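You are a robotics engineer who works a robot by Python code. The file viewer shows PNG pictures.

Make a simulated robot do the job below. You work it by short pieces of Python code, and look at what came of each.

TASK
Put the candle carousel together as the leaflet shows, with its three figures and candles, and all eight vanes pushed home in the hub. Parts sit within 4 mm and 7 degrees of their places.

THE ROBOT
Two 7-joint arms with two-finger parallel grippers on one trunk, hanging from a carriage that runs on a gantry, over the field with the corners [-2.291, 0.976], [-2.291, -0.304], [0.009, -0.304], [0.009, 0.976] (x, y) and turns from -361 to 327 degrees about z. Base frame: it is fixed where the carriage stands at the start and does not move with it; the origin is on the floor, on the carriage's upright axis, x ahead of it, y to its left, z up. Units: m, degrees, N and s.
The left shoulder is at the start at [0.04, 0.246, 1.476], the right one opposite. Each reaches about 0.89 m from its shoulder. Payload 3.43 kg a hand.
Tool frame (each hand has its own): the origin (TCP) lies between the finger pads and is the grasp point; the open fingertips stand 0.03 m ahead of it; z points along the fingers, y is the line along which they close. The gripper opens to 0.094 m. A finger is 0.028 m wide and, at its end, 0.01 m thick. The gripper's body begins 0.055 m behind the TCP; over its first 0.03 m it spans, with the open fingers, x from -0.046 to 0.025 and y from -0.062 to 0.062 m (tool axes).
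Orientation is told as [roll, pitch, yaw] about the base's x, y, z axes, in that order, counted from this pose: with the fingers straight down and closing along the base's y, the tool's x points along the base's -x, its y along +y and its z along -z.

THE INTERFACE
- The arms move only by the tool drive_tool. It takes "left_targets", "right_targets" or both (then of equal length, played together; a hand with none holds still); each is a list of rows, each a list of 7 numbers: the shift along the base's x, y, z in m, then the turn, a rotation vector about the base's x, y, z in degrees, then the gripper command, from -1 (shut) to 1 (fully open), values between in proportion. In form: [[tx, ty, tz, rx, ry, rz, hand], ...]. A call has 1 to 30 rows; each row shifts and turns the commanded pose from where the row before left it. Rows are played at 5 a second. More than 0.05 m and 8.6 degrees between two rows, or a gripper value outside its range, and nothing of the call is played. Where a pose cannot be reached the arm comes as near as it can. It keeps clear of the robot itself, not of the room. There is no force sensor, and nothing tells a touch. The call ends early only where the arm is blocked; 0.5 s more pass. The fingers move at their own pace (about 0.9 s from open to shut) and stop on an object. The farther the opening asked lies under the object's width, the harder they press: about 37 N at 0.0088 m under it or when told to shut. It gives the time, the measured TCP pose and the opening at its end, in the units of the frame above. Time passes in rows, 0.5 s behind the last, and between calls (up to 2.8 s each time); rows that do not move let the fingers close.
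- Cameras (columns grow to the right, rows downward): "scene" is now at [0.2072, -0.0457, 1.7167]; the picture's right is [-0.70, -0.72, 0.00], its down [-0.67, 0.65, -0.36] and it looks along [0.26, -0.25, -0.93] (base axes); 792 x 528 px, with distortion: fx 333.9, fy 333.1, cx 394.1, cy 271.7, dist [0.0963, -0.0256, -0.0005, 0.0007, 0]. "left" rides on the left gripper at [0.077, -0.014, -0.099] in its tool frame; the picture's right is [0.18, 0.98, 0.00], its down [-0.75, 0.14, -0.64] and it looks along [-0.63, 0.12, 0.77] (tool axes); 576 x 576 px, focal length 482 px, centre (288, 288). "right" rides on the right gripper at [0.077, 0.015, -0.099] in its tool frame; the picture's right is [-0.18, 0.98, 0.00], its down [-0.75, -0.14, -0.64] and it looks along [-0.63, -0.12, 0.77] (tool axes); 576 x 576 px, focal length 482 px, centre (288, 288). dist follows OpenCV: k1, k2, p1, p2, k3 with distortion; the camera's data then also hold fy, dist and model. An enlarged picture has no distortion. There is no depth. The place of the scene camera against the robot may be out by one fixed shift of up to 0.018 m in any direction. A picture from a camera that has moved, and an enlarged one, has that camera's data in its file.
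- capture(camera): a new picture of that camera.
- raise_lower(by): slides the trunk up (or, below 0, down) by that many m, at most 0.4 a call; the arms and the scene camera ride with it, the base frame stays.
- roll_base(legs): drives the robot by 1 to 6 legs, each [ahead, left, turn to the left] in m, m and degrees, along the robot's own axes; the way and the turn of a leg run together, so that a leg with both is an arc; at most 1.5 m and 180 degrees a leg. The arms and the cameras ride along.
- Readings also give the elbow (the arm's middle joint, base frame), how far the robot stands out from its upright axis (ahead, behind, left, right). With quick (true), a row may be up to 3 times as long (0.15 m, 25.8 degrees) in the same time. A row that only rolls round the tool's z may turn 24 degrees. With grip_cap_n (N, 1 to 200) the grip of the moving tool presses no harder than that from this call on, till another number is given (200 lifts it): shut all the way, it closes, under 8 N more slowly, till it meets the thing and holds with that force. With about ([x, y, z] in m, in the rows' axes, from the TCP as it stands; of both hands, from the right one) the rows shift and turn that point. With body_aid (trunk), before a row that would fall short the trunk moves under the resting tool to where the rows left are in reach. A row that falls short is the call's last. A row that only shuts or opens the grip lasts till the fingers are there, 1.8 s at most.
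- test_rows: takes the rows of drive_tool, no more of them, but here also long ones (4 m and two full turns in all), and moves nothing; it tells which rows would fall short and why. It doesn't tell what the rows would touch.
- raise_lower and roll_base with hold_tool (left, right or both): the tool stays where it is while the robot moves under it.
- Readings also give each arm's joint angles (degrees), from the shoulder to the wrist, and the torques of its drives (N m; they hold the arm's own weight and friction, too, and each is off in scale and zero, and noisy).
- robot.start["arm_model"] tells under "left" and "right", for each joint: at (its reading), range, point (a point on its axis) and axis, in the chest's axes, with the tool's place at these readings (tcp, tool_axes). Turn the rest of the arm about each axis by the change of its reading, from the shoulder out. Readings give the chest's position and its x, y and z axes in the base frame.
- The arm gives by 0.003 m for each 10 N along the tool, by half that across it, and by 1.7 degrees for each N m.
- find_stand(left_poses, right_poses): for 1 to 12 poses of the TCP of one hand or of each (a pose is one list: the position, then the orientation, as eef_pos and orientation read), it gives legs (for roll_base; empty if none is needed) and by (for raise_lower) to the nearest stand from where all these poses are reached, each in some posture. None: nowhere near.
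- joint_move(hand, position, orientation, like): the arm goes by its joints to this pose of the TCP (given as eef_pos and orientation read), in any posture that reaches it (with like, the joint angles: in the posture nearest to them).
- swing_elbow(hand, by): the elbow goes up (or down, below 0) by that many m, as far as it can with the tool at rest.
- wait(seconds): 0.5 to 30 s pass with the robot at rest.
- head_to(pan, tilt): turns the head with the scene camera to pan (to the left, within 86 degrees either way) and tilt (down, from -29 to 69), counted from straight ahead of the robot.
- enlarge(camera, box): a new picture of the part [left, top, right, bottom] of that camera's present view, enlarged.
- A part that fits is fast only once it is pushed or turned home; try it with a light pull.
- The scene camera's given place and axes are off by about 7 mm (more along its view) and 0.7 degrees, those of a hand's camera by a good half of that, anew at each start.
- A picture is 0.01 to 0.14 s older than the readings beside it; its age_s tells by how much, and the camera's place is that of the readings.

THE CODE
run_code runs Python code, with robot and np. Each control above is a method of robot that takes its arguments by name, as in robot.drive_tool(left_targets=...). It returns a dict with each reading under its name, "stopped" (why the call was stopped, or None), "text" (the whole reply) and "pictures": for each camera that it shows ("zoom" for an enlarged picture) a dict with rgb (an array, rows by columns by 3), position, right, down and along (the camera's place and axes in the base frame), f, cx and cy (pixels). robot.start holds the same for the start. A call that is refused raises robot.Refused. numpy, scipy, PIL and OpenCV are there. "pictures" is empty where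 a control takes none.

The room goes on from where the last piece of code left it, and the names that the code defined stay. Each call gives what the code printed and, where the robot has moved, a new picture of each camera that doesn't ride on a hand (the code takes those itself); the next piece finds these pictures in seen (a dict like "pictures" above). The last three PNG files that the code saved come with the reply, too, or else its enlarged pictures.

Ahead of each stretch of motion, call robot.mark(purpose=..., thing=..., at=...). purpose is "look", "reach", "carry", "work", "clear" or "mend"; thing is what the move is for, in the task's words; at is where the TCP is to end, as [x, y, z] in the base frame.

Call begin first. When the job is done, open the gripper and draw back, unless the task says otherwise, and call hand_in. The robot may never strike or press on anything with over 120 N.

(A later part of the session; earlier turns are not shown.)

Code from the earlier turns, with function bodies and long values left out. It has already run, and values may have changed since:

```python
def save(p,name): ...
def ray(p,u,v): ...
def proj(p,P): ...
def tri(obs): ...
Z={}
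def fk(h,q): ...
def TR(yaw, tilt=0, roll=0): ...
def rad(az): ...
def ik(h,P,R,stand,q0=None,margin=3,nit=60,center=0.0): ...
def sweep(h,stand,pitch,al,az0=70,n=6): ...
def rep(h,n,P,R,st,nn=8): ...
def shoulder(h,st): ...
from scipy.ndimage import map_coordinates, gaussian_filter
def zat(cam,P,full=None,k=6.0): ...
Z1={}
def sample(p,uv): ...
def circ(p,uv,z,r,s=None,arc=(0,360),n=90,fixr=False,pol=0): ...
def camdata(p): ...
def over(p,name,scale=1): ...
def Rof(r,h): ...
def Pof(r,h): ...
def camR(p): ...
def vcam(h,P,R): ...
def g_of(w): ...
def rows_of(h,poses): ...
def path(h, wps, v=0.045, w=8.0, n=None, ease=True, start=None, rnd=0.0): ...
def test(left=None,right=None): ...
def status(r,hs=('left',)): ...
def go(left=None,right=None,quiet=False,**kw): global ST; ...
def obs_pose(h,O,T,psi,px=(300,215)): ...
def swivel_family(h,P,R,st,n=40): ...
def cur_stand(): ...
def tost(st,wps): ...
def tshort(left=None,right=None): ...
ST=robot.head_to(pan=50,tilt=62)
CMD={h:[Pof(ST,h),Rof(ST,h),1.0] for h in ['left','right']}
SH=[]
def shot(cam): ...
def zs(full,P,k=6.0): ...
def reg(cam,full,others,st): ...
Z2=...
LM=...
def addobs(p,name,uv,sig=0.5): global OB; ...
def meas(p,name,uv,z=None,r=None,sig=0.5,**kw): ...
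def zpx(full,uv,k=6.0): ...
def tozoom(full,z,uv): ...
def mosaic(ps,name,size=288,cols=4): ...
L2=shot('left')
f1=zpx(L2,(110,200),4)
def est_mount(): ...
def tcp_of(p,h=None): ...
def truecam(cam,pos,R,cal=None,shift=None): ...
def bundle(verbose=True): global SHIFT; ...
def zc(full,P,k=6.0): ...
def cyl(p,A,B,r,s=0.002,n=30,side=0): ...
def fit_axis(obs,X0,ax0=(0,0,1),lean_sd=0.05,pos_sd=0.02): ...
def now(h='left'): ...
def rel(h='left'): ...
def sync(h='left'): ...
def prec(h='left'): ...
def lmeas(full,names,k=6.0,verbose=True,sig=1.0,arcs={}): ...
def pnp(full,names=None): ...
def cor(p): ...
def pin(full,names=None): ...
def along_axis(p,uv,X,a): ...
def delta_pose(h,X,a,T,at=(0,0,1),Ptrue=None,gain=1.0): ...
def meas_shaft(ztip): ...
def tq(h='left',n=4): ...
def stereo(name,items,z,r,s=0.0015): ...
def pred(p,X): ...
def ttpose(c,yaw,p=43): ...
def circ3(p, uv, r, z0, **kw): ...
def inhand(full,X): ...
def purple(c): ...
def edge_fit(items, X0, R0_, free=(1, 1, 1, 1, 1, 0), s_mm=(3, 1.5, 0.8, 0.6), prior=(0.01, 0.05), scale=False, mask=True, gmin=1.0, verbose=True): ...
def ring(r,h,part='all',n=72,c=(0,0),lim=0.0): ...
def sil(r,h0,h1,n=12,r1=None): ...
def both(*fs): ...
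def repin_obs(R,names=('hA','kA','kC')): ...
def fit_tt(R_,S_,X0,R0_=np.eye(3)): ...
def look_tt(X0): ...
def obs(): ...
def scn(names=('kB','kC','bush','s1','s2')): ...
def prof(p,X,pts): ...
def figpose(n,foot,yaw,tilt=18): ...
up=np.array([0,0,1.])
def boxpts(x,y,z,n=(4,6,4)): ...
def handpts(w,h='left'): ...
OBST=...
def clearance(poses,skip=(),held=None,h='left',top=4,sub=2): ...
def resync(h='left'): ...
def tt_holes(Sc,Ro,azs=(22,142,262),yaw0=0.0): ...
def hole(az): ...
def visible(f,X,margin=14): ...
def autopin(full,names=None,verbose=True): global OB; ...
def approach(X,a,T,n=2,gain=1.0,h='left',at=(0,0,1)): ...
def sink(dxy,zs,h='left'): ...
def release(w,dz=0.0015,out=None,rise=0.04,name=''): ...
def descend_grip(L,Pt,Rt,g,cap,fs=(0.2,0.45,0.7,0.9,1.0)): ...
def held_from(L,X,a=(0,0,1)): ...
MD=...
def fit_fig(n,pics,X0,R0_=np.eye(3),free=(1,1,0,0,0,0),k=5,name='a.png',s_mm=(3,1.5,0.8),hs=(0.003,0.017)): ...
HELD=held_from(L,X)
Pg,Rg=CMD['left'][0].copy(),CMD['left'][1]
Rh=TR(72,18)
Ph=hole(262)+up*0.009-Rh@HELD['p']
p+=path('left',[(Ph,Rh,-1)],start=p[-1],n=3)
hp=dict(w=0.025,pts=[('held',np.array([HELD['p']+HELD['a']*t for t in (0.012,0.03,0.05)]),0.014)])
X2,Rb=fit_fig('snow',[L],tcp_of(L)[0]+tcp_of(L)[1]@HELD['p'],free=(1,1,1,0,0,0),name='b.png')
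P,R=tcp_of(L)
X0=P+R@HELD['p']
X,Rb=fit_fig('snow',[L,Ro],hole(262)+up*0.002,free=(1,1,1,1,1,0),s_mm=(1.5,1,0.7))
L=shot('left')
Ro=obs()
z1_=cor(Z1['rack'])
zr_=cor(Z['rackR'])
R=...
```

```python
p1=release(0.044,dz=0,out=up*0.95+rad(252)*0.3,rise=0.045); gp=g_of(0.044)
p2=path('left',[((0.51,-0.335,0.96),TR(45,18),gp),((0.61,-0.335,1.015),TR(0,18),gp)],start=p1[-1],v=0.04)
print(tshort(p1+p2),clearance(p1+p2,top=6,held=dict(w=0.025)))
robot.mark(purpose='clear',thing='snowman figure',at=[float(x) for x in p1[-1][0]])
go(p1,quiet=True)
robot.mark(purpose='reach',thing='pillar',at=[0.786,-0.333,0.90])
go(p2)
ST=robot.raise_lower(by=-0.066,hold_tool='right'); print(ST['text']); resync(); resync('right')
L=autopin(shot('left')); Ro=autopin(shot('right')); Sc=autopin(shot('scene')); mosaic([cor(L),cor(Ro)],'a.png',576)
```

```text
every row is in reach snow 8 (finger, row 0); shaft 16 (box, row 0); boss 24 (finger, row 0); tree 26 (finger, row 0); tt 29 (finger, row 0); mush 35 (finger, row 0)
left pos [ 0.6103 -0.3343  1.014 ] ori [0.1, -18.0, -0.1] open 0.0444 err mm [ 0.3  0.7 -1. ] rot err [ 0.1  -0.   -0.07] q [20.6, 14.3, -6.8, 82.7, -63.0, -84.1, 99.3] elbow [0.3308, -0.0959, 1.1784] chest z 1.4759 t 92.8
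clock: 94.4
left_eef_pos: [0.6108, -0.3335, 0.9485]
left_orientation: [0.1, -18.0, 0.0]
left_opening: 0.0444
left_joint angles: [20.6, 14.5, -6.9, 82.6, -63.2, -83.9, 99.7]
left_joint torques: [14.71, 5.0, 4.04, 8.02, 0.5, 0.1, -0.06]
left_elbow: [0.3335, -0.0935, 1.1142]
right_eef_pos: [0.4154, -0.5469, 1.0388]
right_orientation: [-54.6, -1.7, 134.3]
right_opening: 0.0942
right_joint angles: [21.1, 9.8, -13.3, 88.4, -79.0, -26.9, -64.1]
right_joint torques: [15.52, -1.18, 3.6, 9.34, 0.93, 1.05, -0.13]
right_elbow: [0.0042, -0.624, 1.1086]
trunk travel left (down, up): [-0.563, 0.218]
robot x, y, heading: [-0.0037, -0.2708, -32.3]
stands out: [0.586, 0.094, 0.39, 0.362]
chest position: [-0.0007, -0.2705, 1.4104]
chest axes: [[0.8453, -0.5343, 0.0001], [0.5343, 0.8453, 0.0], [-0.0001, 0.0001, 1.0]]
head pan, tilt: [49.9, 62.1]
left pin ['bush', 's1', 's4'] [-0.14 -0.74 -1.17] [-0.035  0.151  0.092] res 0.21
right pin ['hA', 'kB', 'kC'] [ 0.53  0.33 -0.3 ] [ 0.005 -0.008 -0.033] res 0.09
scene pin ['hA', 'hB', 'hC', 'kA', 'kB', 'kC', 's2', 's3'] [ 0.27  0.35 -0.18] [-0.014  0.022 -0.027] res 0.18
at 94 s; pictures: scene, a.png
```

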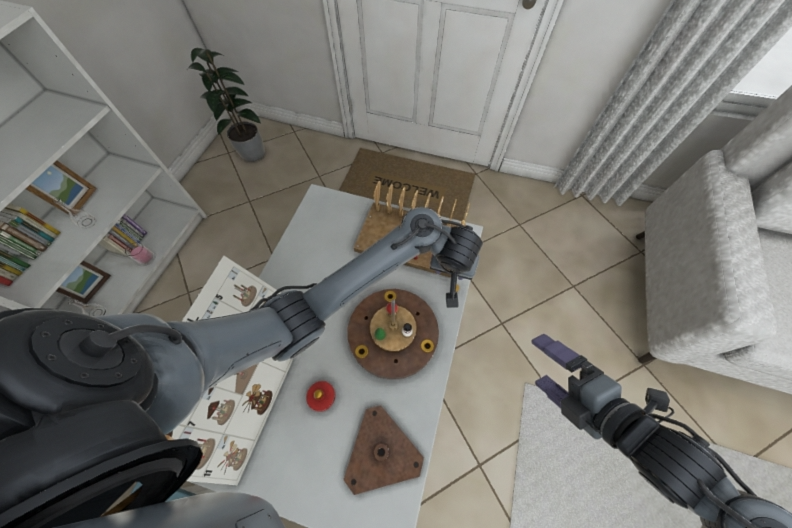

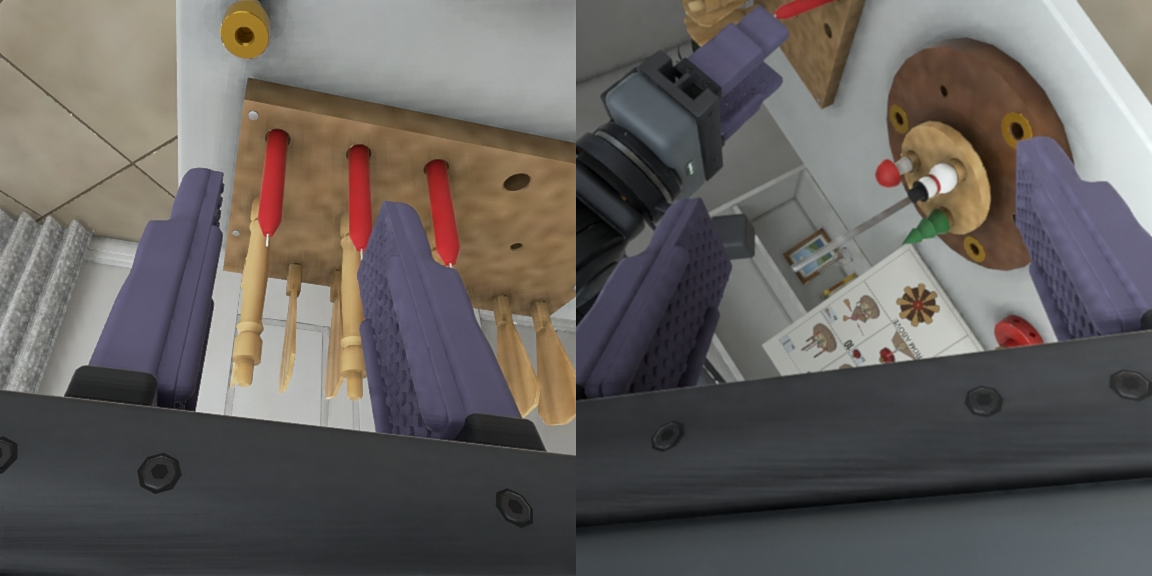

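```python
OBSFIX=SH[Ro['_shot']]['fix'].copy()
Lp=L
za=zc(L,[0.7905,-0.333,0.875],4); zb=zc(L,[0.7905,-0.333,0.79],4); zcand=zc(L,[0.7245,-0.333,0.81],3.5)
def radial(p,X,hs,rmax=0.014):
    out=[]
    for h in hs:
        Y=np.array(X)+up*h; nn=np.cross(up,Y-p['position']); nn/=np.linalg.norm(nn); t=np.linspace(0.002,rmax,121); e=[]
        for sg in (-1,1):
            g=np.linalg.norm(np.gradient(sample(p,proj(p,Y+sg*t[:,None]*nn)),axis=0),axis=1); e.append(t[g.argmax()])
        out.append((round(h*1000),round((e[0]+e[1])/2*1000,1),round((e[1]-e[0])/2*1000,1)))
    return out
print(radial(za,[0.7905,-0.333,0.76],np.arange(0.08,0.15,0.003)))
print(radial(zcand,[0.7245,-0.333,0.76],np.arange(0.005,0.09,0.006),0.01))
mosaic([za,zb,zcand],'a.png',576)
```

```text
[(80, np.float64(8.8), np.float64(-2.2)), (83, np.float64(8.8), np.float64(-2.3)), (86, np.float64(8.7), np.float64(-2.3)), (89, np.float64(8.4), np.float64(-2.1)), (92, np.float64(8.6), np.float64(-2.4)), (95, np.float64(8.6), np.float64(-2.4)), (98, np.float64(8.4), np.float64(-2.4)), (101, np.float64(8.4), np.float64(-2.4)), (104, np.float64(9.0), np.float64(-1.8)), (107, np.float64(9.3), np.float64(-1.6)), (110, np.float64(8.5), np.float64(-2.4)), (113, np.float64(8.8), np.float64(-2.1)), (116, np.float64(9.3), np.float64(-1.5)), (119, np.float64(9.3), np.float64(-1.5)), (122, np.float64(9.0), np.float64(-1.1)), (125, np.float64(9.3), np.float64(-1.5)), (128, np.float64(9.0), np.float64(-1.2)), (131, np.float64(8.8), np.float64(-2.0)), (134, np.float64(7.4), np.float64(-3.6)), (137, np.float64(7.3), np.float64(-3.5)), (140, np.float64(7.3), np.float64(-3.5)), (143, np.float64(7.3), np.float64(-3.5)), (146, np.float64(6.4), np.float64(-4.4)), (149, np.float64(11.3), np.float64(0.5))]
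[(5, np.float64(6.9), np.float64(-1.0)), (11, np.float64(6.7), np.float64(-1.3)), (17, np.float64(6.8), np.float64(-1.2)), (23, np.float64(6.9), np.float64(-1.1)), (29, np.float64(7.0), np.float64(-1.2)), (35, np.float64(6.9), np.float64(-1.1)), (41, np.float64(6.9), np.float64(-1.1)), (47, np.float64(6.9), np.float64(-1.1)), (53, np.float64(7.0), np.float64(-1.1)), (59, np.float64(6.9), np.float64(-1.1)), (65, np.float64(6.8), np.float64(-1.0)), (71, np.float64(6.5), np.float64(-1.0)), (77, np.float64(4.3), np.float64(-1.0)), (83, np.float64(4.8), np.float64(0.8)), (89, np.float64(3.0), np.float64(0.5))]
at 94 s; pictures: a.png
```

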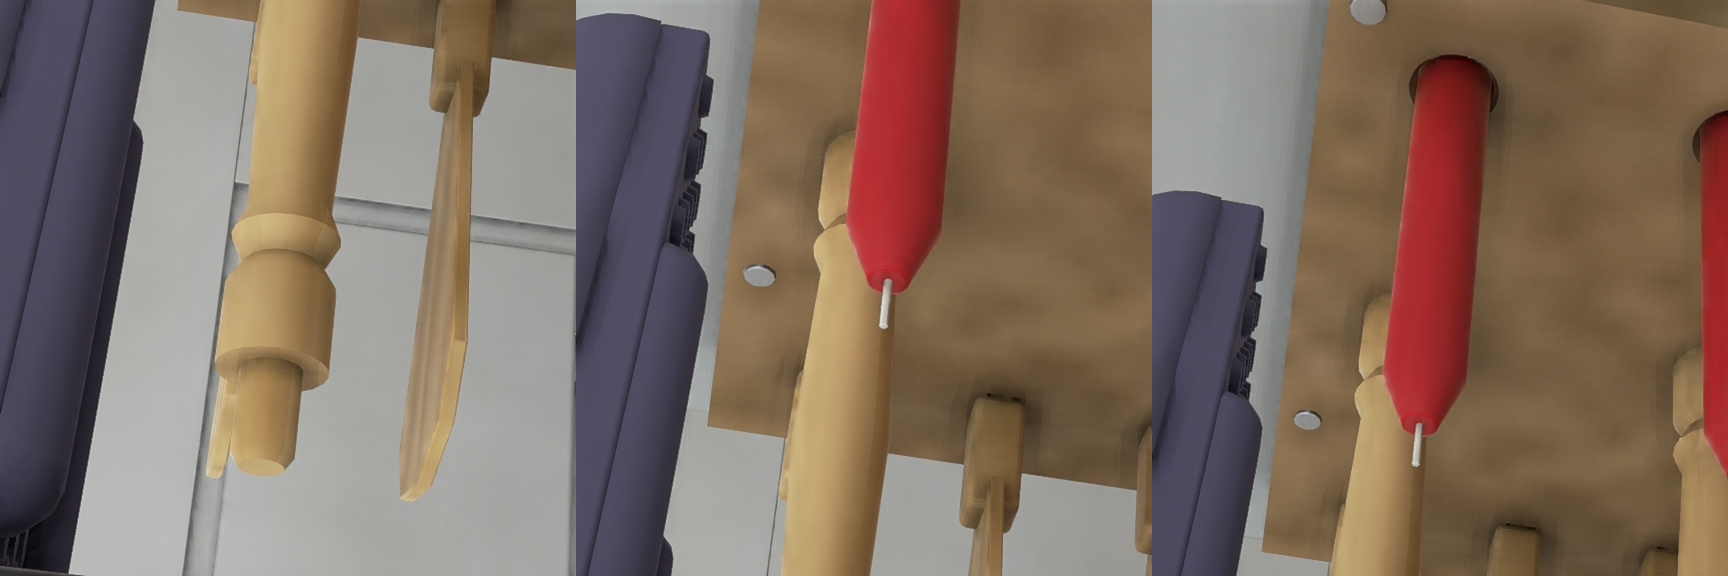

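```python
ZR=0.760
def prof(p,X,pts,z0=ZR):
    for nm,uv in pts:
        Y=along_axis(p,uv,np.array(X,float),up); d=ray(p,*uv); rr=np.linalg.norm(np.cross(d,Y-p['position'])); print('  ',nm,'h %.1f r %.1f'%((Y[2]-z0)*1000,rr*1000))
Xp=np.array([0.7905,-0.3345,ZR])
prof(za,Xp,[('ringL',(232,234)),('ringR',(341,243)),('capbL',(224,284)),('capbR',(335,292)),('captL',(215,363)),('captR',(330,374)),('pegL',(231,452)),('pegR',(295,457)),('top',(261,467))])
prof(zcand,[0.7245,-0.3341,ZR],[('shL',(232,381)),('shR',(316,387)),('tip',(267,428)),('wick',(264,465))])
PIL=[np.array([0.7905,y,ZR]) for y in (-0.1948,-0.2645,-0.3345)]
for i in range(3): OBST['p%d'%i]=(*PIL[i][:2],0.0095,0.906)
CAN=[np.array([0.7245,y,ZR]) for y in (-0.2238,-0.2789,-0.3341)]
for i in range(3): OBST['c%d'%i]=(*CAN[i][:2],0.007,0.847)
GPP=[0.001,0,0.018]
def pilpose(foot,yaw,tilt=18):
    R=TR(yaw,tilt); return np.array(foot)+up*0.123-R@GPP,R
for n in ['hA','hB','hC']:
    for yaw in [-90,-60,-35,-10,15,40,65]:
        P,R=pilpose(LM[n],yaw); CM=CMD['left']; CMD['left']=[P+up*0.03,R,gp]; print(n,yaw,clearance([(P,R,gp)],top=2)); CMD['left']=CM
```

```text
ringL h 106.6 r 8.5
   ringR h 106.2 r 9.2
   capbL h 115.7 r 8.7
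   capbR h 115.0 r 9.0
   captL h 129.3 r 8.5
   captR h 129.2 r 9.5
   pegL h 143.5 r 4.4
   pegR h 143.3 r 5.4
   top h 145.4 r 0.4
   shL h 72.0 r 6.5
   shR h 71.4 r 7.3
   tip h 80.8 r 0.0
   wick h 88.3 r 0.1
hA -90 shaft 0 (body, row 0); snow 31 (finger, row 0)
hA -60 shaft 12 (cam, row 0); snow 35 (finger, row 0)
hA -35 shaft 9 (cam, row 0); mush 45 (finger, row 0)
hA -10 shaft 15 (body, row 0); mush 37 (finger, row 0)
hA 15 shaft 1 (body, row 0); mush 35 (finger, row 0)
hA 40 shaft 16 (body, row 0); snow 36 (finger, row 0)
hA 65 shaft 22 (body, row 0); snow 31 (finger, row 0)
hB -90 shaft 12 (body, row 0); snow 33 (finger, row 0)
hB -60 shaft 19 (body, row 0); tree 28 (finger, row 0)
hB -35 tree 30 (finger, row 0); shaft 40 (body, row 0)
hB -10 tree 30 (finger, row 0); snow 50 (finger, row 0)
hB 15 tree 34 (finger, row 0); snow 43 (finger, row 0)
hB 40 snow 35 (finger, row 0); tree 44 (finger, row 0)
hB 65 snow 34 (finger, row 0); tree 44 (finger, row 0)
hC -90 tree 34 (finger, row 0); mush 49 (finger, row 0)
hC -60 tree 31 (finger, row 0); shaft 48 (finger, row 0)
hC -35 tree 29 (finger, row 0); shaft 34 (body, row 0)
hC -10 shaft 18 (body, row 0); tree 29 (finger, row 0)
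hC 15 shaft 11 (body, row 0); mush 38 (finger, row 0)
hC 40 shaft 5 (body, row 0); mush 35 (finger, row 0)
hC 65 shaft 8 (cam, row 0); mush 40 (finger, row 0)
at 94 s; pictures: none, as the robot has not moved
```

```python
MD['pil']=lambda lo=True: both(sil(0.009,0.117,0.128,6),sil(0.0049,0.131,0.141,5),ring(0.009,0.1292,'near',n=30),ring(0.009,0.1065,'near',n=24,lim=0.2))
def pick_approach(Pt,Rt,g,via=None,back=0.035,above=0.02):
    fw=Rt[:,2].copy(); fw[2]=0; fw/=np.linalg.norm(fw)
    p=path('left',(via or [])+[(Pt-fw*back+up*above,Rt,g)],v=0.04,ease=False); p=[(P,R,g) for P,R,_ in p]
    return p+path('left',[(Pt,Rt,g)],start=p[-1],n=4)
P,R=tcp_of(L); fx=SH[L['_shot']]['fix']; CMD['left'][0]=P+fx[:3]
Pt,Rt=pilpose(PIL[2],-10)
p=pick_approach(Pt,Rt,gp); print(tshort(p),clearance(p,top=5),len(p))
go(p); prec(); L=shot('left')
def fit_obj(mdl,pics,X0,zc_h,R0_=np.eye(3),free=(1,1,0,0,0,0),k=5,kl=2.2,name='a.png',s_mm=(3,1.5,0.8),**kw):
    items=[]
    for p in pics:
        for hh in (zc_h if isinstance(zc_h,(list,tuple)) else [zc_h]): items.append((zc(p,np.array(X0)+R0_@[0,0,hh],k if p['_cam']!='left' else kl),mdl))
    X,R=edge_fit(items,X0,R0_,free=free,s_mm=s_mm,**kw); mosaic([i[0] for i in items],name,440 if len(items)<5 else 360,4 if len(items)<5 else 3); return X,R
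X,_=fit_obj(MD['pil'](),[L],PIL[2],0.115); print('in hand',inhand(L,X+up*0.123)*1000)
```

```text
every row is in reach p2 13 (finger, row 7); p1 18 (finger, row 7); v6_0 30 (finger, row 7); v7_0 34 (finger, row 7); c2 43 (finger, row 4) 8
left pos [ 0.786  -0.3337  0.9009] ori [-0.1, -17.9, -10.1] open 0.0444 err mm [ 0.  -0.   0.5] rot err [-0.08  0.12 -0.13] q [56.2, 13.8, -24.4, 13.8, -27.6, -45.4, 52.7] elbow [0.4481, -0.1839, 1.2483] chest z 1.4104 t 96.5
left TCP [ 0.7856 -0.3335  0.9003] err mm [-0.4   0.15 -0.11] deg [ 0.03 -0.03 -0.06]
fit [ 0.7912 -0.3351  0.76  ] axis [0. 0. 1.] scale 1.0000 n [36] mad 0.267 sd [0.15 0.1 ]
in hand [-0.2139 -0.5163 18.2789]
at 96 s; pictures: scene, a.png
```

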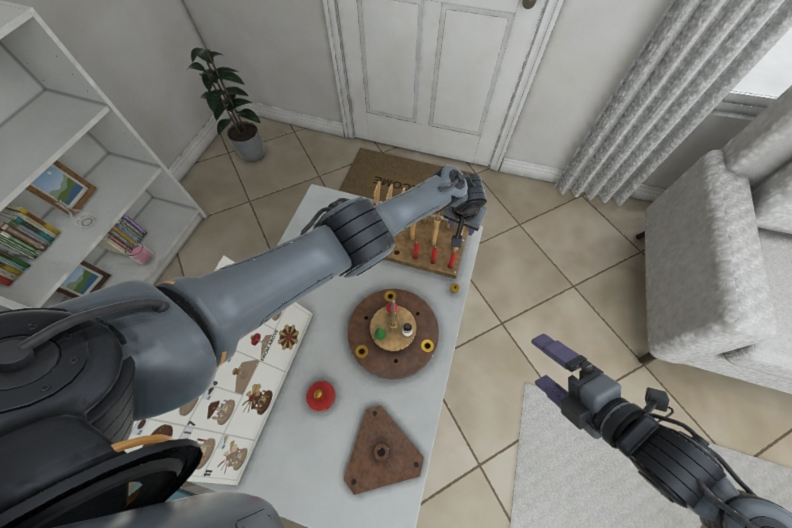

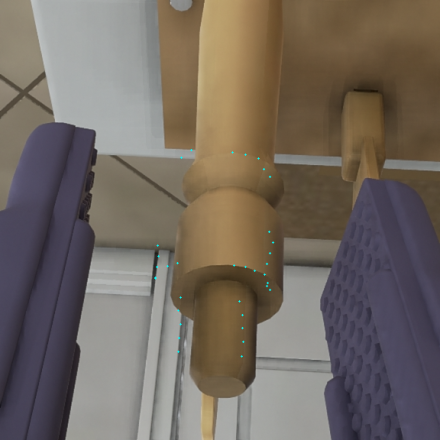

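```python
def coarse(items,X0,R0_,free,rng_=0.004,step=0.0005):
    ax=[np.arange(-rng_,rng_+1e-9,step) if f else [0.] for f in free[:3]]
    Gd=np.array(np.meshgrid(*ax,indexing='ij')).reshape(3,-1).T; sc=np.zeros(len(Gd))
    for p,fn in items:
        if '_gx' not in p:
            g=gaussian_filter(p['rgb'].astype(np.float32),(2,2,0)); p['_gy'],p['_gx']=np.gradient(g,axis=(0,1)); p['_pm']=purple(g)
        Pb,Tb=fn(X0,R0_,p); Pw=X0+Pb@R0_.T; uv=proj(p,Pw); tv=proj(p,Pw+Tb@R0_.T*1e-4)-uv; tv/=np.linalg.norm(tv,axis=1)[:,None]+1e-12
        U=proj(p,(Pw[None]+Gd[:,None]).reshape(-1,3)).reshape(len(Gd),-1,2); H,W=p['rgb'].shape[:2]
        ok=(U[...,0]>1)&(U[...,1]>1)&(U[...,0]<W-2)&(U[...,1]<H-2); iu=np.clip(U[...,0].astype(int),0,W-1); iv=np.clip(U[...,1].astype(int),0,H-1)
        g=np.linalg.norm(-p['_gx'][iv,iu]*tv[None,:,1,None]+p['_gy'][iv,iu]*tv[None,:,0,None],axis=-1)
        sc+=(np.minimum(g,5)*ok*~p['_pm'][iv,iu]).sum(1)
    sc-=np.linalg.norm(Gd,axis=1)*1000*0.01*sc.max()
    return X0+Gd[sc.argmax()]
def fit_obj(mdl,pics,X0,zc_h,R0_=np.eye(3),free=(1,1,0,0,0,0),k=5,kl=2.2,name='a.png',s_mm=(1.2,0.8,0.6),rng_=0.004,**kw):
    items=[]; X0=np.array(X0,float)
    for p in pics:
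        for hh in (zc_h if isinstance(zc_h,(list,tuple)) else [zc_h]): items.append((zc(p,X0+R0_@[0,0,hh],k if p['_cam']!='left' else kl),mdl))
    if rng_: X0=coarse(items,X0,R0_,free,rng_)
    X,R=edge_fit(items,X0,R0_,free=free,s_mm=s_mm,**kw); mosaic([i[0] for i in items],name,440 if len(items)<5 else 360,4 if len(items)<5 else 3); return X,R
X,_=fit_obj(MD['pil'](),[L],PIL[2],0.115); print('in hand',inhand(L,X+up*0.123)*1000)
```

```text
fit [ 0.7924 -0.3326  0.76  ] axis [0. 0. 1.] scale 1.0000 n [45] mad 0.096 sd [0.13 0.04]
in hand [-0.8557  2.0682 18.4894]
at 96 s; pictures: a.png
```

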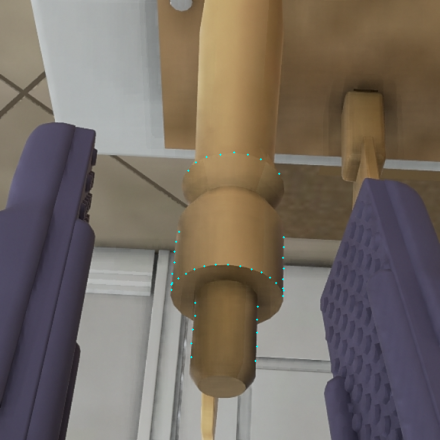

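```python
YC=0.0
def centre_grip(L,Xc,gpnt,cap,g,thr=0.0008,xz=False):
    P,R=tcp_of(L); e=inhand(L,Xc)-np.array(gpnt); e[1]-=YC
    d=R@(e*[xz,1,xz]); P0,Rn,_=CMD['left']; rows=[]
    if np.linalg.norm(d)>thr: P0=P0+d; rows.append((P0,Rn,g))
    go(rows+[(P0,Rn,-1)],grip_cap_n=cap)
centre_grip(L,X+up*0.123,GPP,22,gp)
L=shot('left'); P,R=tcp_of(L)
MD['pilfull']=both(MD['pil'](),sil(0.0088,0.002,0.012,6),ring(0.009,0.0,'near',n=24,lim=0.2))
X,_=fit_obj(MD['pilfull'],[L],X,[0.115,0.01]); print('in hand',inhand(L,X+up*0.123)*1000); save(L,'b.png')
```

```text
left pos [ 0.7866 -0.3314  0.9   ] ori [-0.1, -17.9, -10.1] open 0.0168 err mm [ 0.3  0.3 -0.4] rot err [-0.08  0.12 -0.13] q [55.9, 14.0, -23.3, 14.0, -26.9, -45.8, 51.4] elbow [0.4475, -0.1824, 1.2483] chest z 1.4097 t 98.1
fit [ 0.7926 -0.3323  0.76  ] axis [0. 0. 1.] scale 1.0000 n [25, 29] mad 0.239 sd [0.1  0.07]
in hand [-0.4423  0.2495 18.0938]
at 98 s; pictures: scene, a.png, b.png
```

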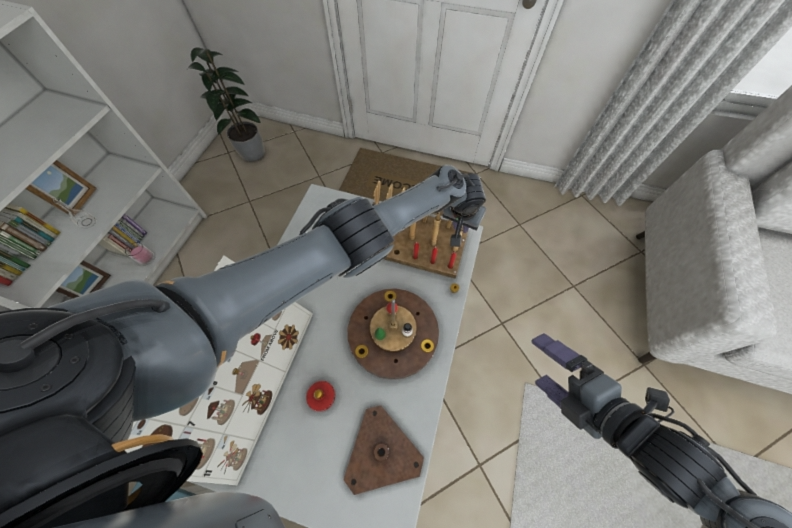

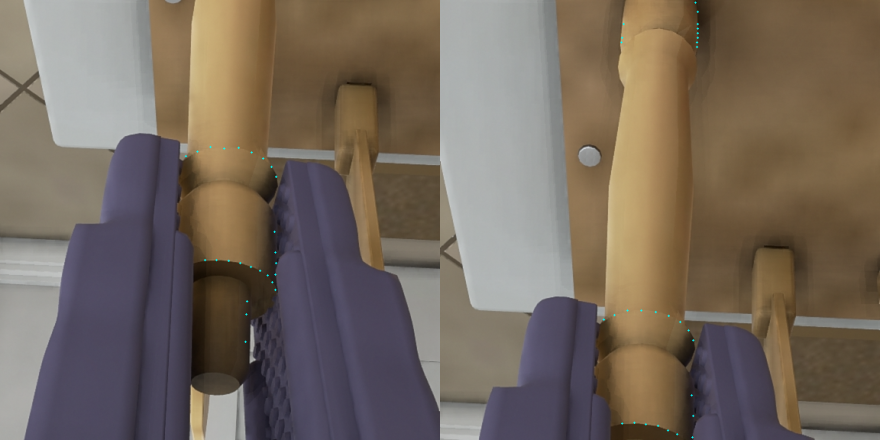

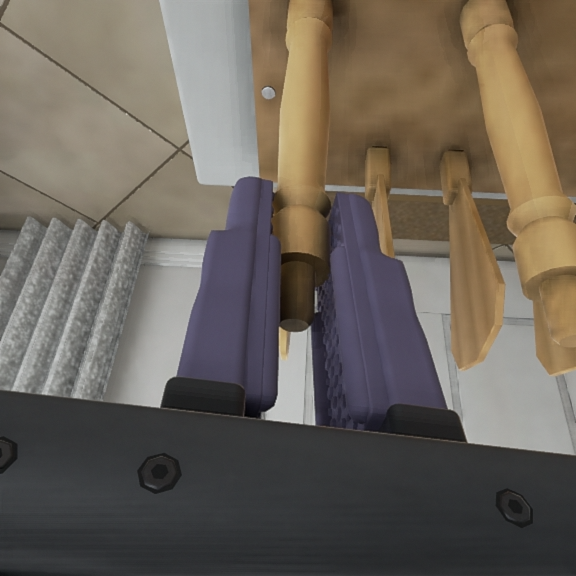

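```python
YC=0.00025
HELD=held_from(L,X); resync(); Pg,Rg=CMD['left'][0].copy(),CMD['left'][1]; del OBST['p2']
def heldpts(w,r,ts): return dict(w=w,pts=[('held',np.array([HELD['p']+HELD['a']*t for t in ts]),r)])
hp=heldpts(0.017,0.009,np.arange(-0.008,0.11,0.008))
Rh=TR(-10,18); Ph=LM['hB']+up*0.027-Rh@HELD['p']
robot.mark(purpose='carry',thing='pillar',at=[float(x) for x in Ph-up*0.027])
p=path('left',[(Pg+up*0.028,Rg,-1)],n=3,ease=False)
p+=path('left',[(Pg+[-0.018,0,0.10],Rg,-1),(Pg+[-0.05,0,0.125],Rg,-1),(Pg+[-0.10,0,0.122],Rg,-1),((0.52,-0.355,0.97),Rh,-1),((0.425,-0.345,0.96),Rh,-1),(Ph+[-0.006,-0.025,0.012],Rh,-1)],v=0.04,ease=False,start=p[-1])
p+=path('left',[(Ph,Rh,-1)],start=p[-1],n=3)
print(clearance(p,held=hp,top=7,skip=('rack','table')),tshort(p),len(p))
```

```text
base 8 (held, row 18); tt 13 (held, row 18); c2 20 (held, row 6); p1 30 (finger, row 0); v7_0 32 (finger, row 0); v6_0 37 (finger, row 0); c1 46 (held, row 6) every row is in reach 19
at 98 s; pictures: scene
```

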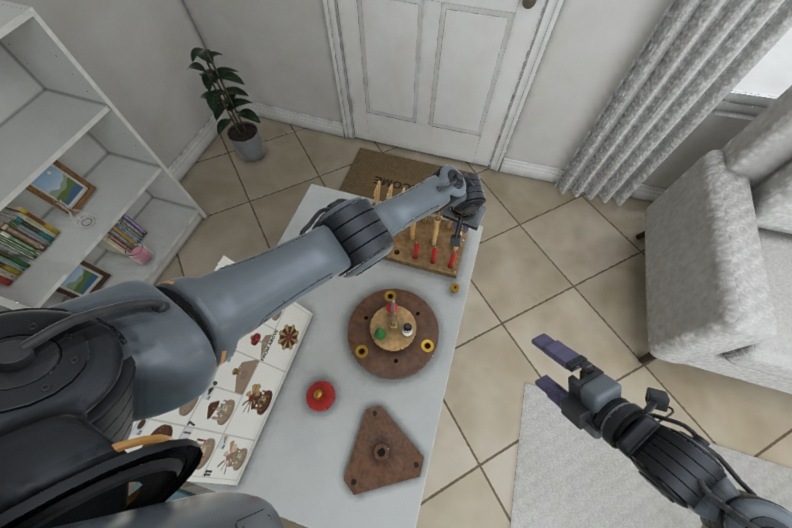

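```python
go(p); L=autopin(shot('left')); Ro=obs(); Sc=autopin(shot('scene'))
P,R=tcp_of(L); X0=P+R@HELD['p']; print((X0-LM['hB'])*1000)
mosaic([cor(L),zc(Ro,X0+up*0.03,4),zc(Sc,X0+up*0.03)],'a.png',500)
```

```text
left pos [ 0.3983 -0.2577  0.9318] ori [-0.1, -18.1, -10.1] open 0.0168 err mm [1.5 2.1 0.2] rot err [-0.11 -0.08 -0.13] q [-15.6, 15.8, -5.7, 121.4, -68.4, -86.0, 102.8] elbow [0.1662, 0.0228, 1.0844] chest z 1.4093 t 102.3
left pin ['hC', 'kB', 's2', 's3'] [1.29 0.79 0.52] [-0.071  0.147  0.03 ] res 0.25
scene pin ['hA', 'kA', 'kB', 'bush', 's1', 's2', 's3', 's4'] [ 0.09  0.45 -0.25] [-0.023  0.007 -0.013] res 0.37
[-0.7679  1.8791 26.963 ]
at 102 s; pictures: scene, a.png
```

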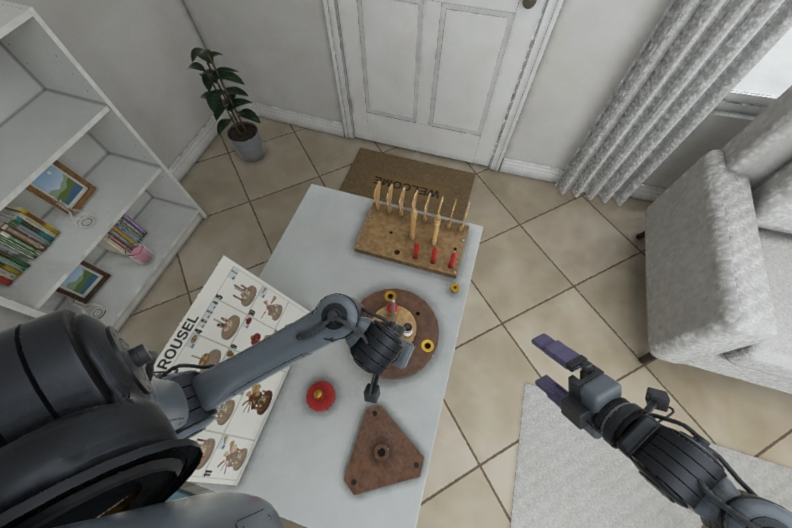

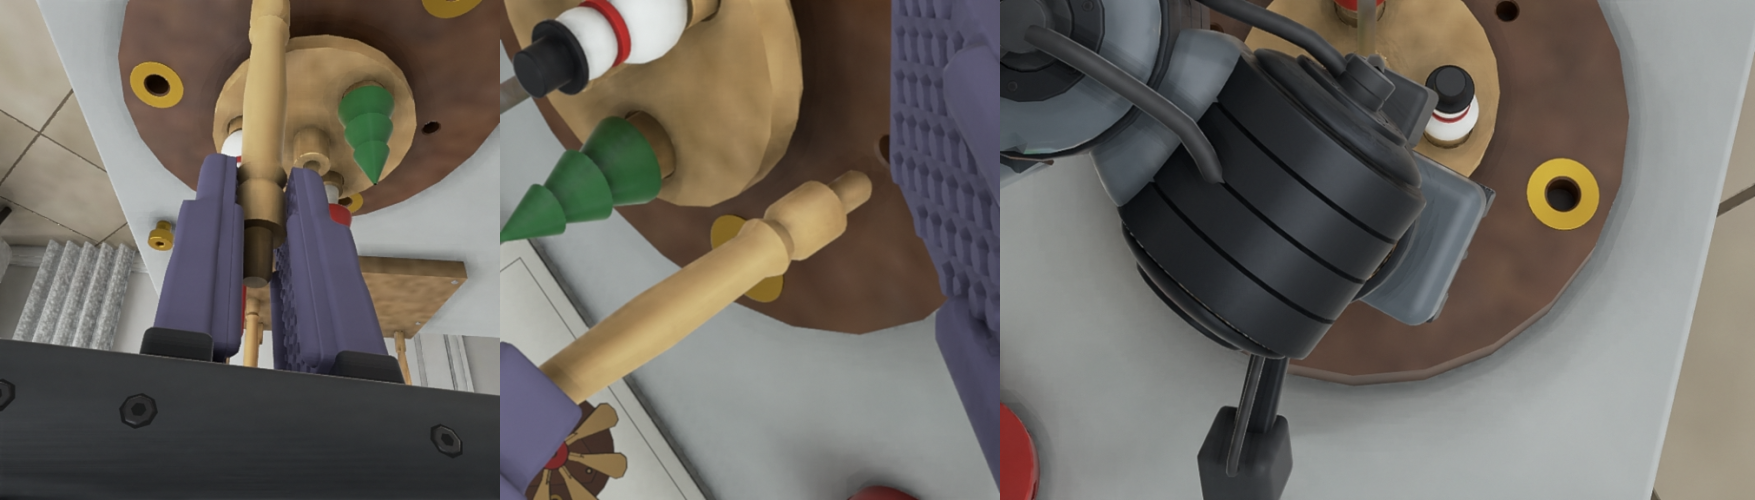

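```python
MD['pilfull']=both(MD['pil'](),sil(0.009,0.002,0.013,6),sil(0.0049,-0.011,-0.005,5),ring(0.009,0.0,'near',n=30,lim=0.1),sil(0.0078,0.028,0.05,8,r1=0.0086),sil(0.0087,0.055,0.075,8),sil(0.0086,0.08,0.101,8,r1=0.0078))
def fit_pil(pics,X0,R0_=np.eye(3)):
    X,Rb=fit_obj(MD['pilfull'],pics,X0,[0.015,0.09],R0_=R0_,free=(1,1,1,1,1,0),k=4,kl=2.5,rng_=0.003,s_mm=(1.5,1.0,0.7))
    return X,Rb
X,Rb=fit_pil([L,Ro],X0); print('off',(X-LM['hB'])*1000)
zo=zc(Ro,X); save(zo,'b.png'); print(radial(zc(Ro,X+up*0.05,3.5),X,np.arange(0.025,0.1,0.01),0.0105))
```

```text
fit [ 0.4    -0.2579  0.7936] axis [0.0092 0.0122 0.9999] scale 1.0000 n [57, 53, 68, 51] mad 0.144 sd [0.04 0.06 0.06 0.83 0.68]
off [-2.5446  2.4515 29.1354]
[(25, np.float64(8.4), np.float64(-0.1)), (35, np.float64(7.3), np.float64(-0.0)), (45, np.float64(7.7), np.float64(-0.1)), (55, np.float64(8.0), np.float64(0.0)), (65, np.float64(8.4), np.float64(-0.0)), (75, np.float64(8.0), np.float64(0.0)), (85, np.float64(7.5), np.float64(-0.1)), (95, np.float64(7.4), np.float64(0.2))]
at 102 s; pictures: a.png, b.png
```

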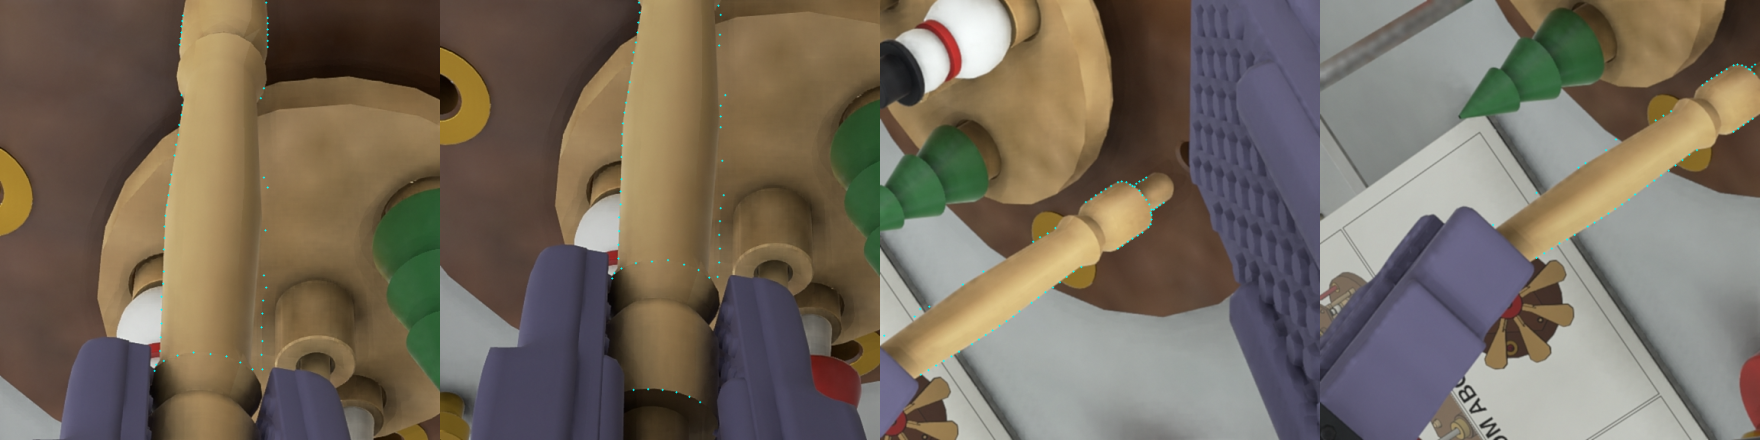

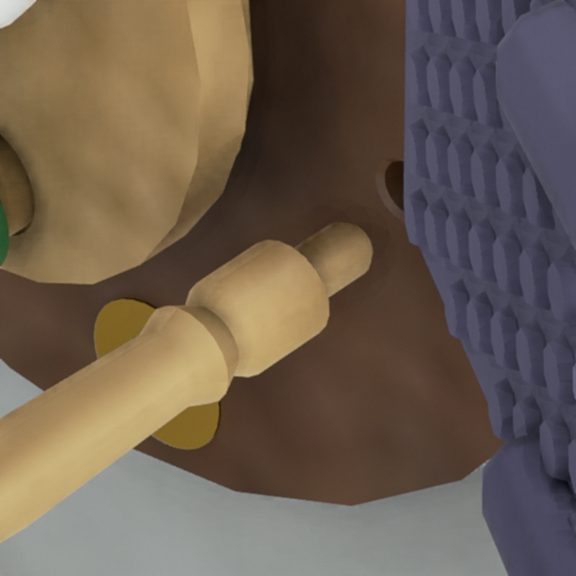

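```python
MD['pilfull']=both(MD['pil'](),sil(0.009,0.002,0.013,8),sil(0.0049,-0.011,-0.005,5),ring(0.009,0.0,'near',n=30,lim=0.1),sil(0.0071,0.030,0.063,12,r1=0.00835),sil(0.00835,0.066,0.099,12,r1=0.0071))
X,Rb=fit_pil([L,Ro],X,Rb); print('off',(X-LM['hB'])*1000)
prof(zo,X,[('pegR',(358,279)),('pegL',(334,223)),('tip edge',(372,243)),('footR',(322,330)),('footL',(278,241))],z0=X[2])
```

```text
fit [ 0.4    -0.258   0.7938] axis [-0.0002  0.0047  1.    ] scale 1.0000 n [71, 62, 87, 67] mad 0.079 sd [0.03 0.04 0.07 0.67 0.57]
off [-2.4965  2.4079 29.2859]
   pegR h -12.3 r 5.2
   pegL h -14.8 r 4.8
   tip edge h -18.7 r 1.5
   footR h -0.8 r 8.9
   footL h -3.7 r 7.4
at 102 s; pictures: a.png
```

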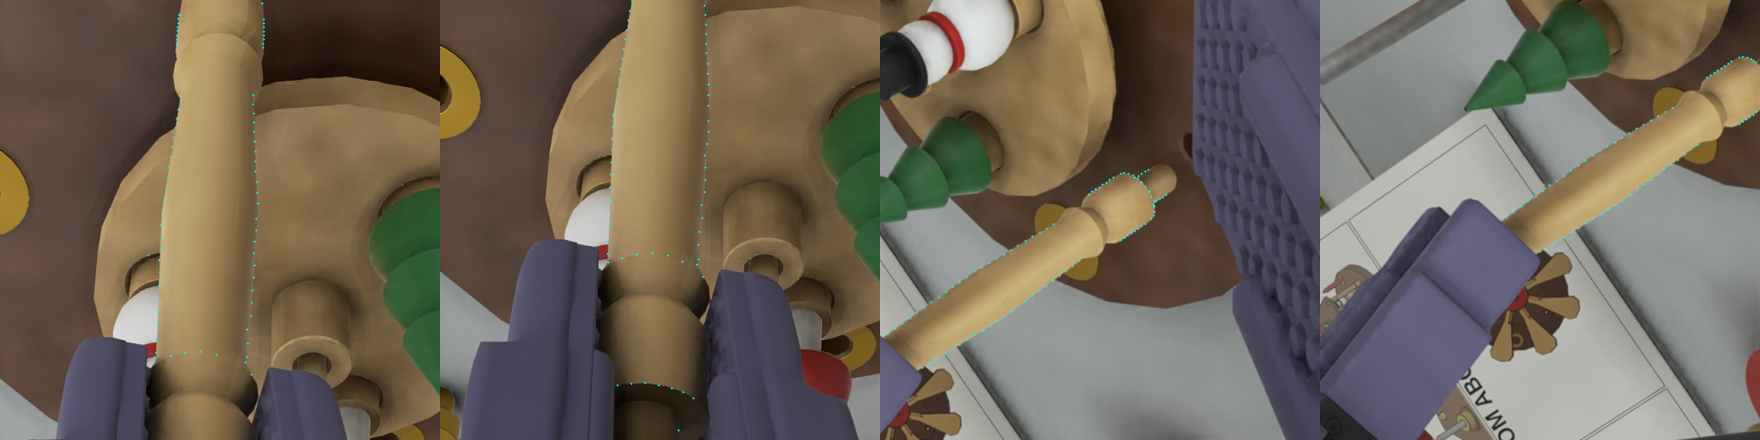

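```python
go(approach(X,Rb[:,2],LM['hB']+up*0.019)); L=autopin(shot('left')); Ro=obs()
X,Rb=fit_pil([L,Ro],LM['hB']+up*0.019); print('off',(X-LM['hB'])*1000,'tip',(X-Rb[:,2]*0.016-LM['hB'])*1000); save(zc(Ro,LM['hB']),'b.png')
```

```text
left pos [ 0.3996 -0.2624  0.9211] ori [0.4, -17.7, -10.2] open 0.0168 err mm [ 0.3  0.4 -0.2] rot err [ 0.16  0.22 -0.08] q [-13.4, 19.6, -10.0, 119.0, -66.4, -84.4, 105.8] elbow [0.1865, 0.0307, 1.091] chest z 1.4092 t 103.4
left pin ['hC', 'kB', 's2', 's3'] [1.   0.46 0.34] [-0.061  0.087 -0.026] res 0.26
fit [ 0.4021 -0.2611  0.783 ] axis [ 0.0035 -0.0035  1.    ] scale 1.0000 n [69, 54, 86, 68] mad 0.079 sd [0.03 0.05 0.06 0.71 0.53]
off [-0.4203 -0.7102 18.4783] tip [-0.4769 -0.6535  2.4785]
at 103 s; pictures: scene, a.png, b.png
```

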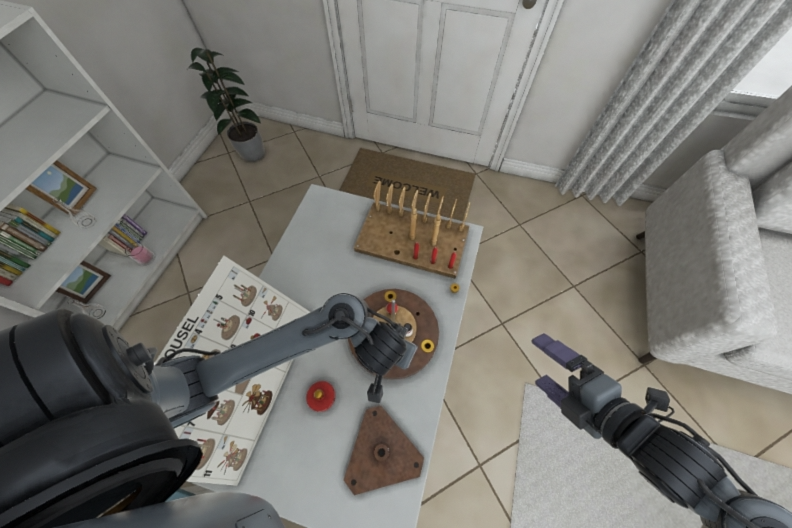

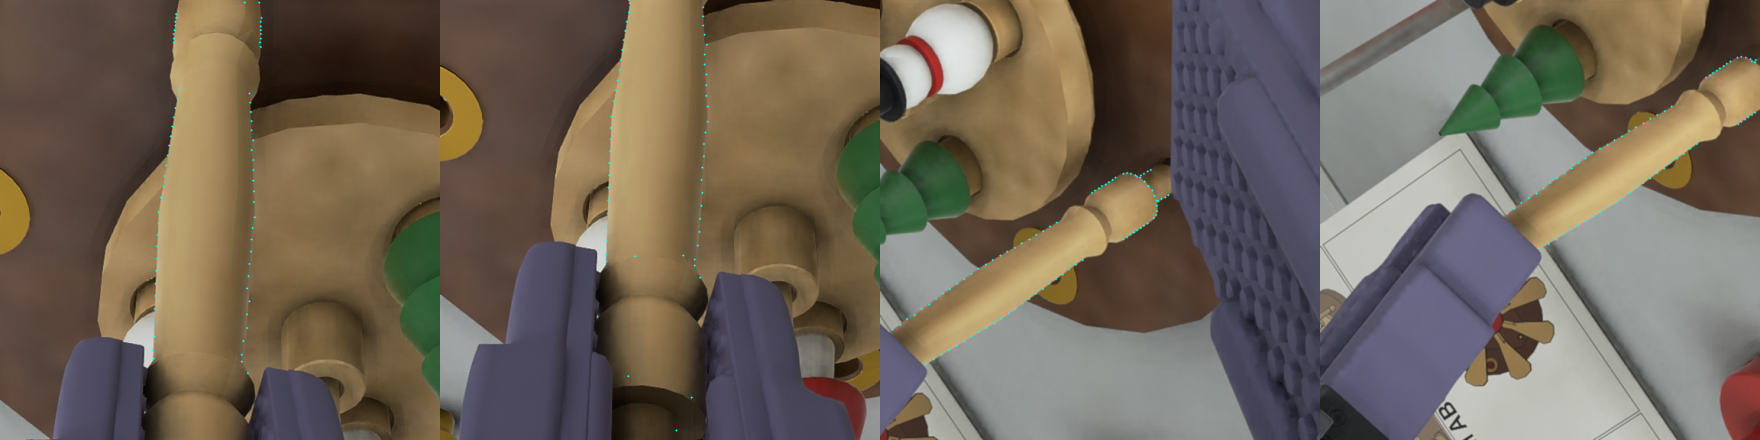

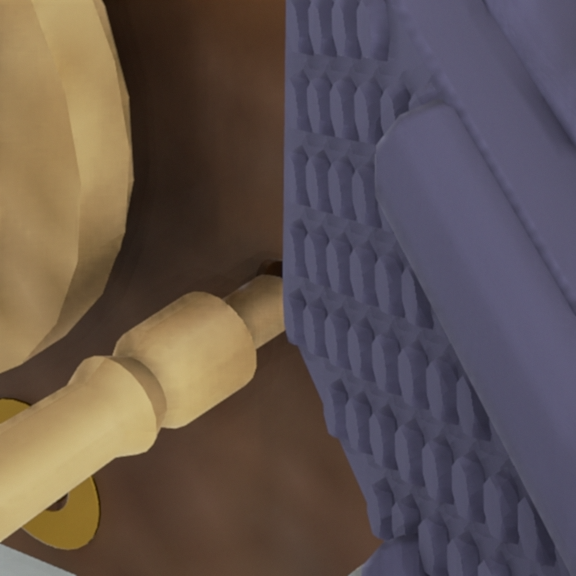

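```python
go(sink((0.0004,0.0006),(0.002,0.006,0.011,0.016,0.0195))); tq(n=2)
L=autopin(shot('left')); Ro=obs()
X,Rb=fit_pil([L,Ro],LM['hB']); print('off',(X-LM['hB'])*1000); save(zc(Ro,LM['hB']),'b.png')
```

```text
left pos [ 0.4007 -0.261   0.9039] ori [0.5, -17.8, -10.0] open 0.0168 err mm [1.  1.2 2.1] rot err [0.24 0.1  0.15] q [-9.9, 28.9, -19.7, 116.6, -59.1, -79.7, 110.5] elbow [0.2306, 0.0593, 1.1045] chest z 1.4093 t 104.9
[0.3996, -0.2624, 0.9211] [3.66, 5.2, 3.66, 8.16, 0.38, -0.01, -0.09]
[0.4007, -0.261, 0.9039] [4.15, 5.56, 3.96, 7.85, 0.33, 0.29, -0.01]
left pin ['hC', 'kB'] [ 0.01 -0.48 -0.29] [-0.025  0.011 -0.023] res 0.02
fit [ 0.4028 -0.26    0.766 ] axis [ 0.0065 -0.0091  0.9999] scale 1.0000 n [73, 63, 65, 65] mad 0.067 sd [0.04 0.04 0.07 0.61 0.6 ]
off [0.2983 0.3722 1.5594]
at 105 s; pictures: scene, a.png, b.png
```

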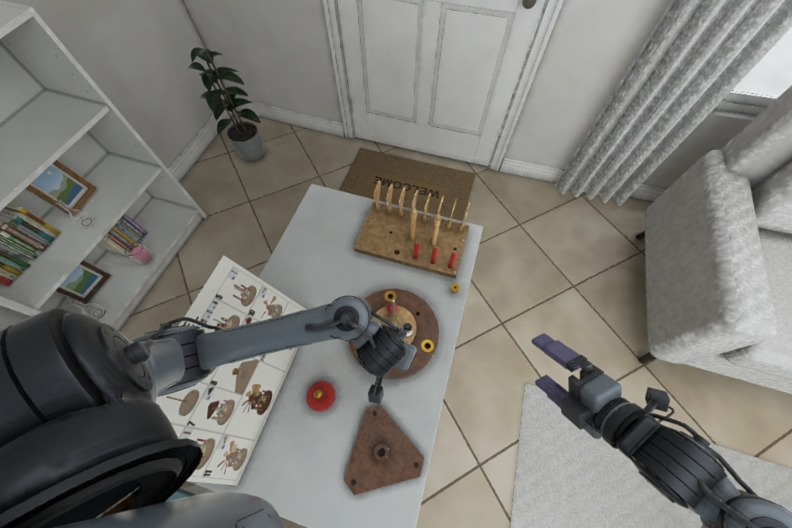

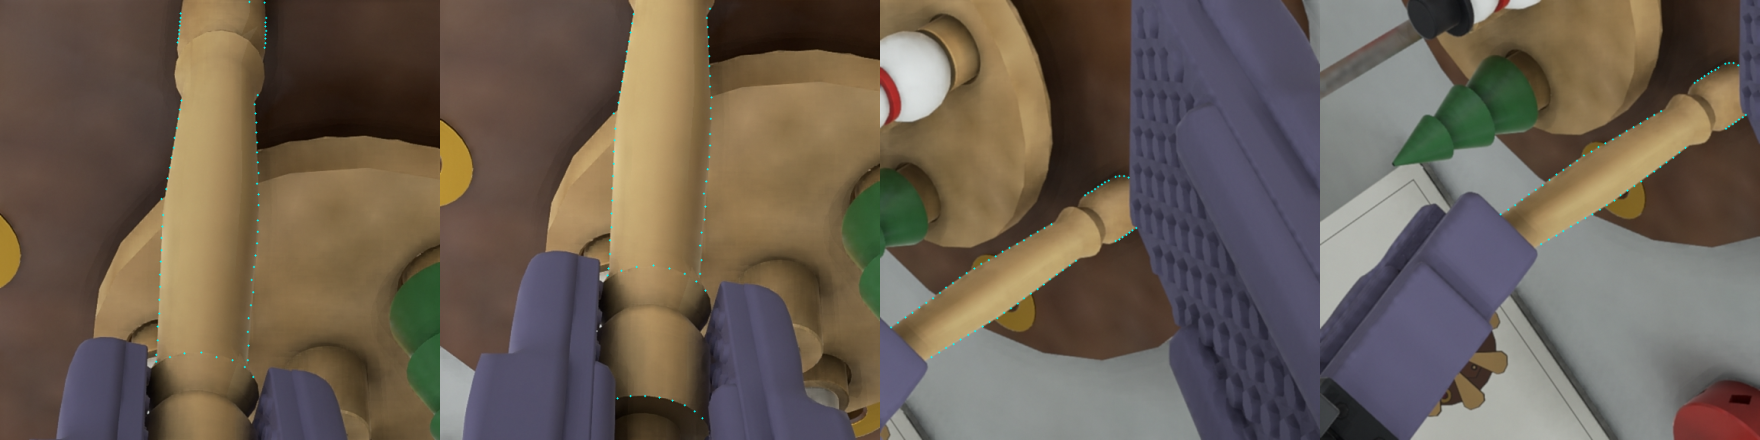

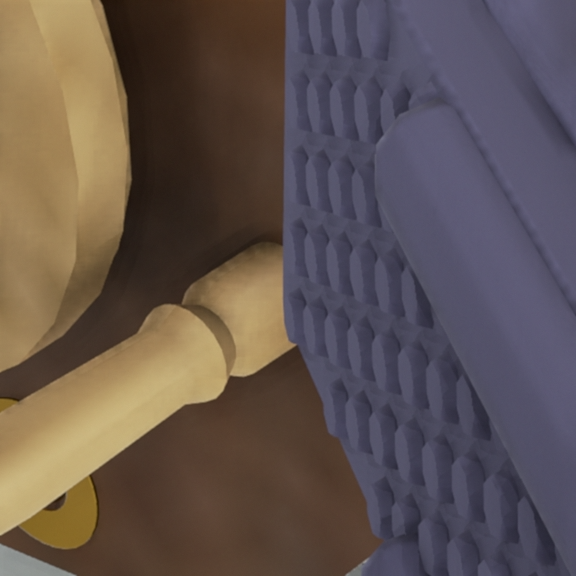

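```python
go(sink((-0.0005,0.0006),(0.002,))); tq(n=2)
L=autopin(shot('left')); Ro=obs()
X,Rb=fit_pil([L,Ro],LM['hB']+up*0.001); print('off',(X-LM['hB'])*1000)
```

```text
left pos [ 0.4007 -0.2609  0.9026] ori [0.4, -18.1, -10.2] open 0.0168 err mm [1.5 0.7 2.8] rot err [ 0.09 -0.17 -0.08] q [-9.0, 30.6, -21.7, 116.6, -58.6, -78.8, 112.4] elbow [0.2377, 0.0618, 1.1126] chest z 1.4087 t 105.6
[0.4007, -0.261, 0.9039] [4.15, 5.56, 3.96, 7.85, 0.33, 0.29, -0.01]
[0.4007, -0.2609, 0.9026] [3.47, 5.51, 5.06, 6.2, 0.13, 0.06, -0.12]
left pin ['hC', 'kB'] [-0.12 -0.35 -0.98] [-0.057  0.042  0.013] res 0.06
fit [ 0.4024 -0.26    0.7662] axis [ 0.0014 -0.0056  1.    ] scale 1.0000 n [72, 62, 65, 65] mad 0.091 sd [0.04 0.05 0.08 0.69 0.64]
off [-0.1493  0.3743  1.756 ]
at 106 s; pictures: scene, a.png
```

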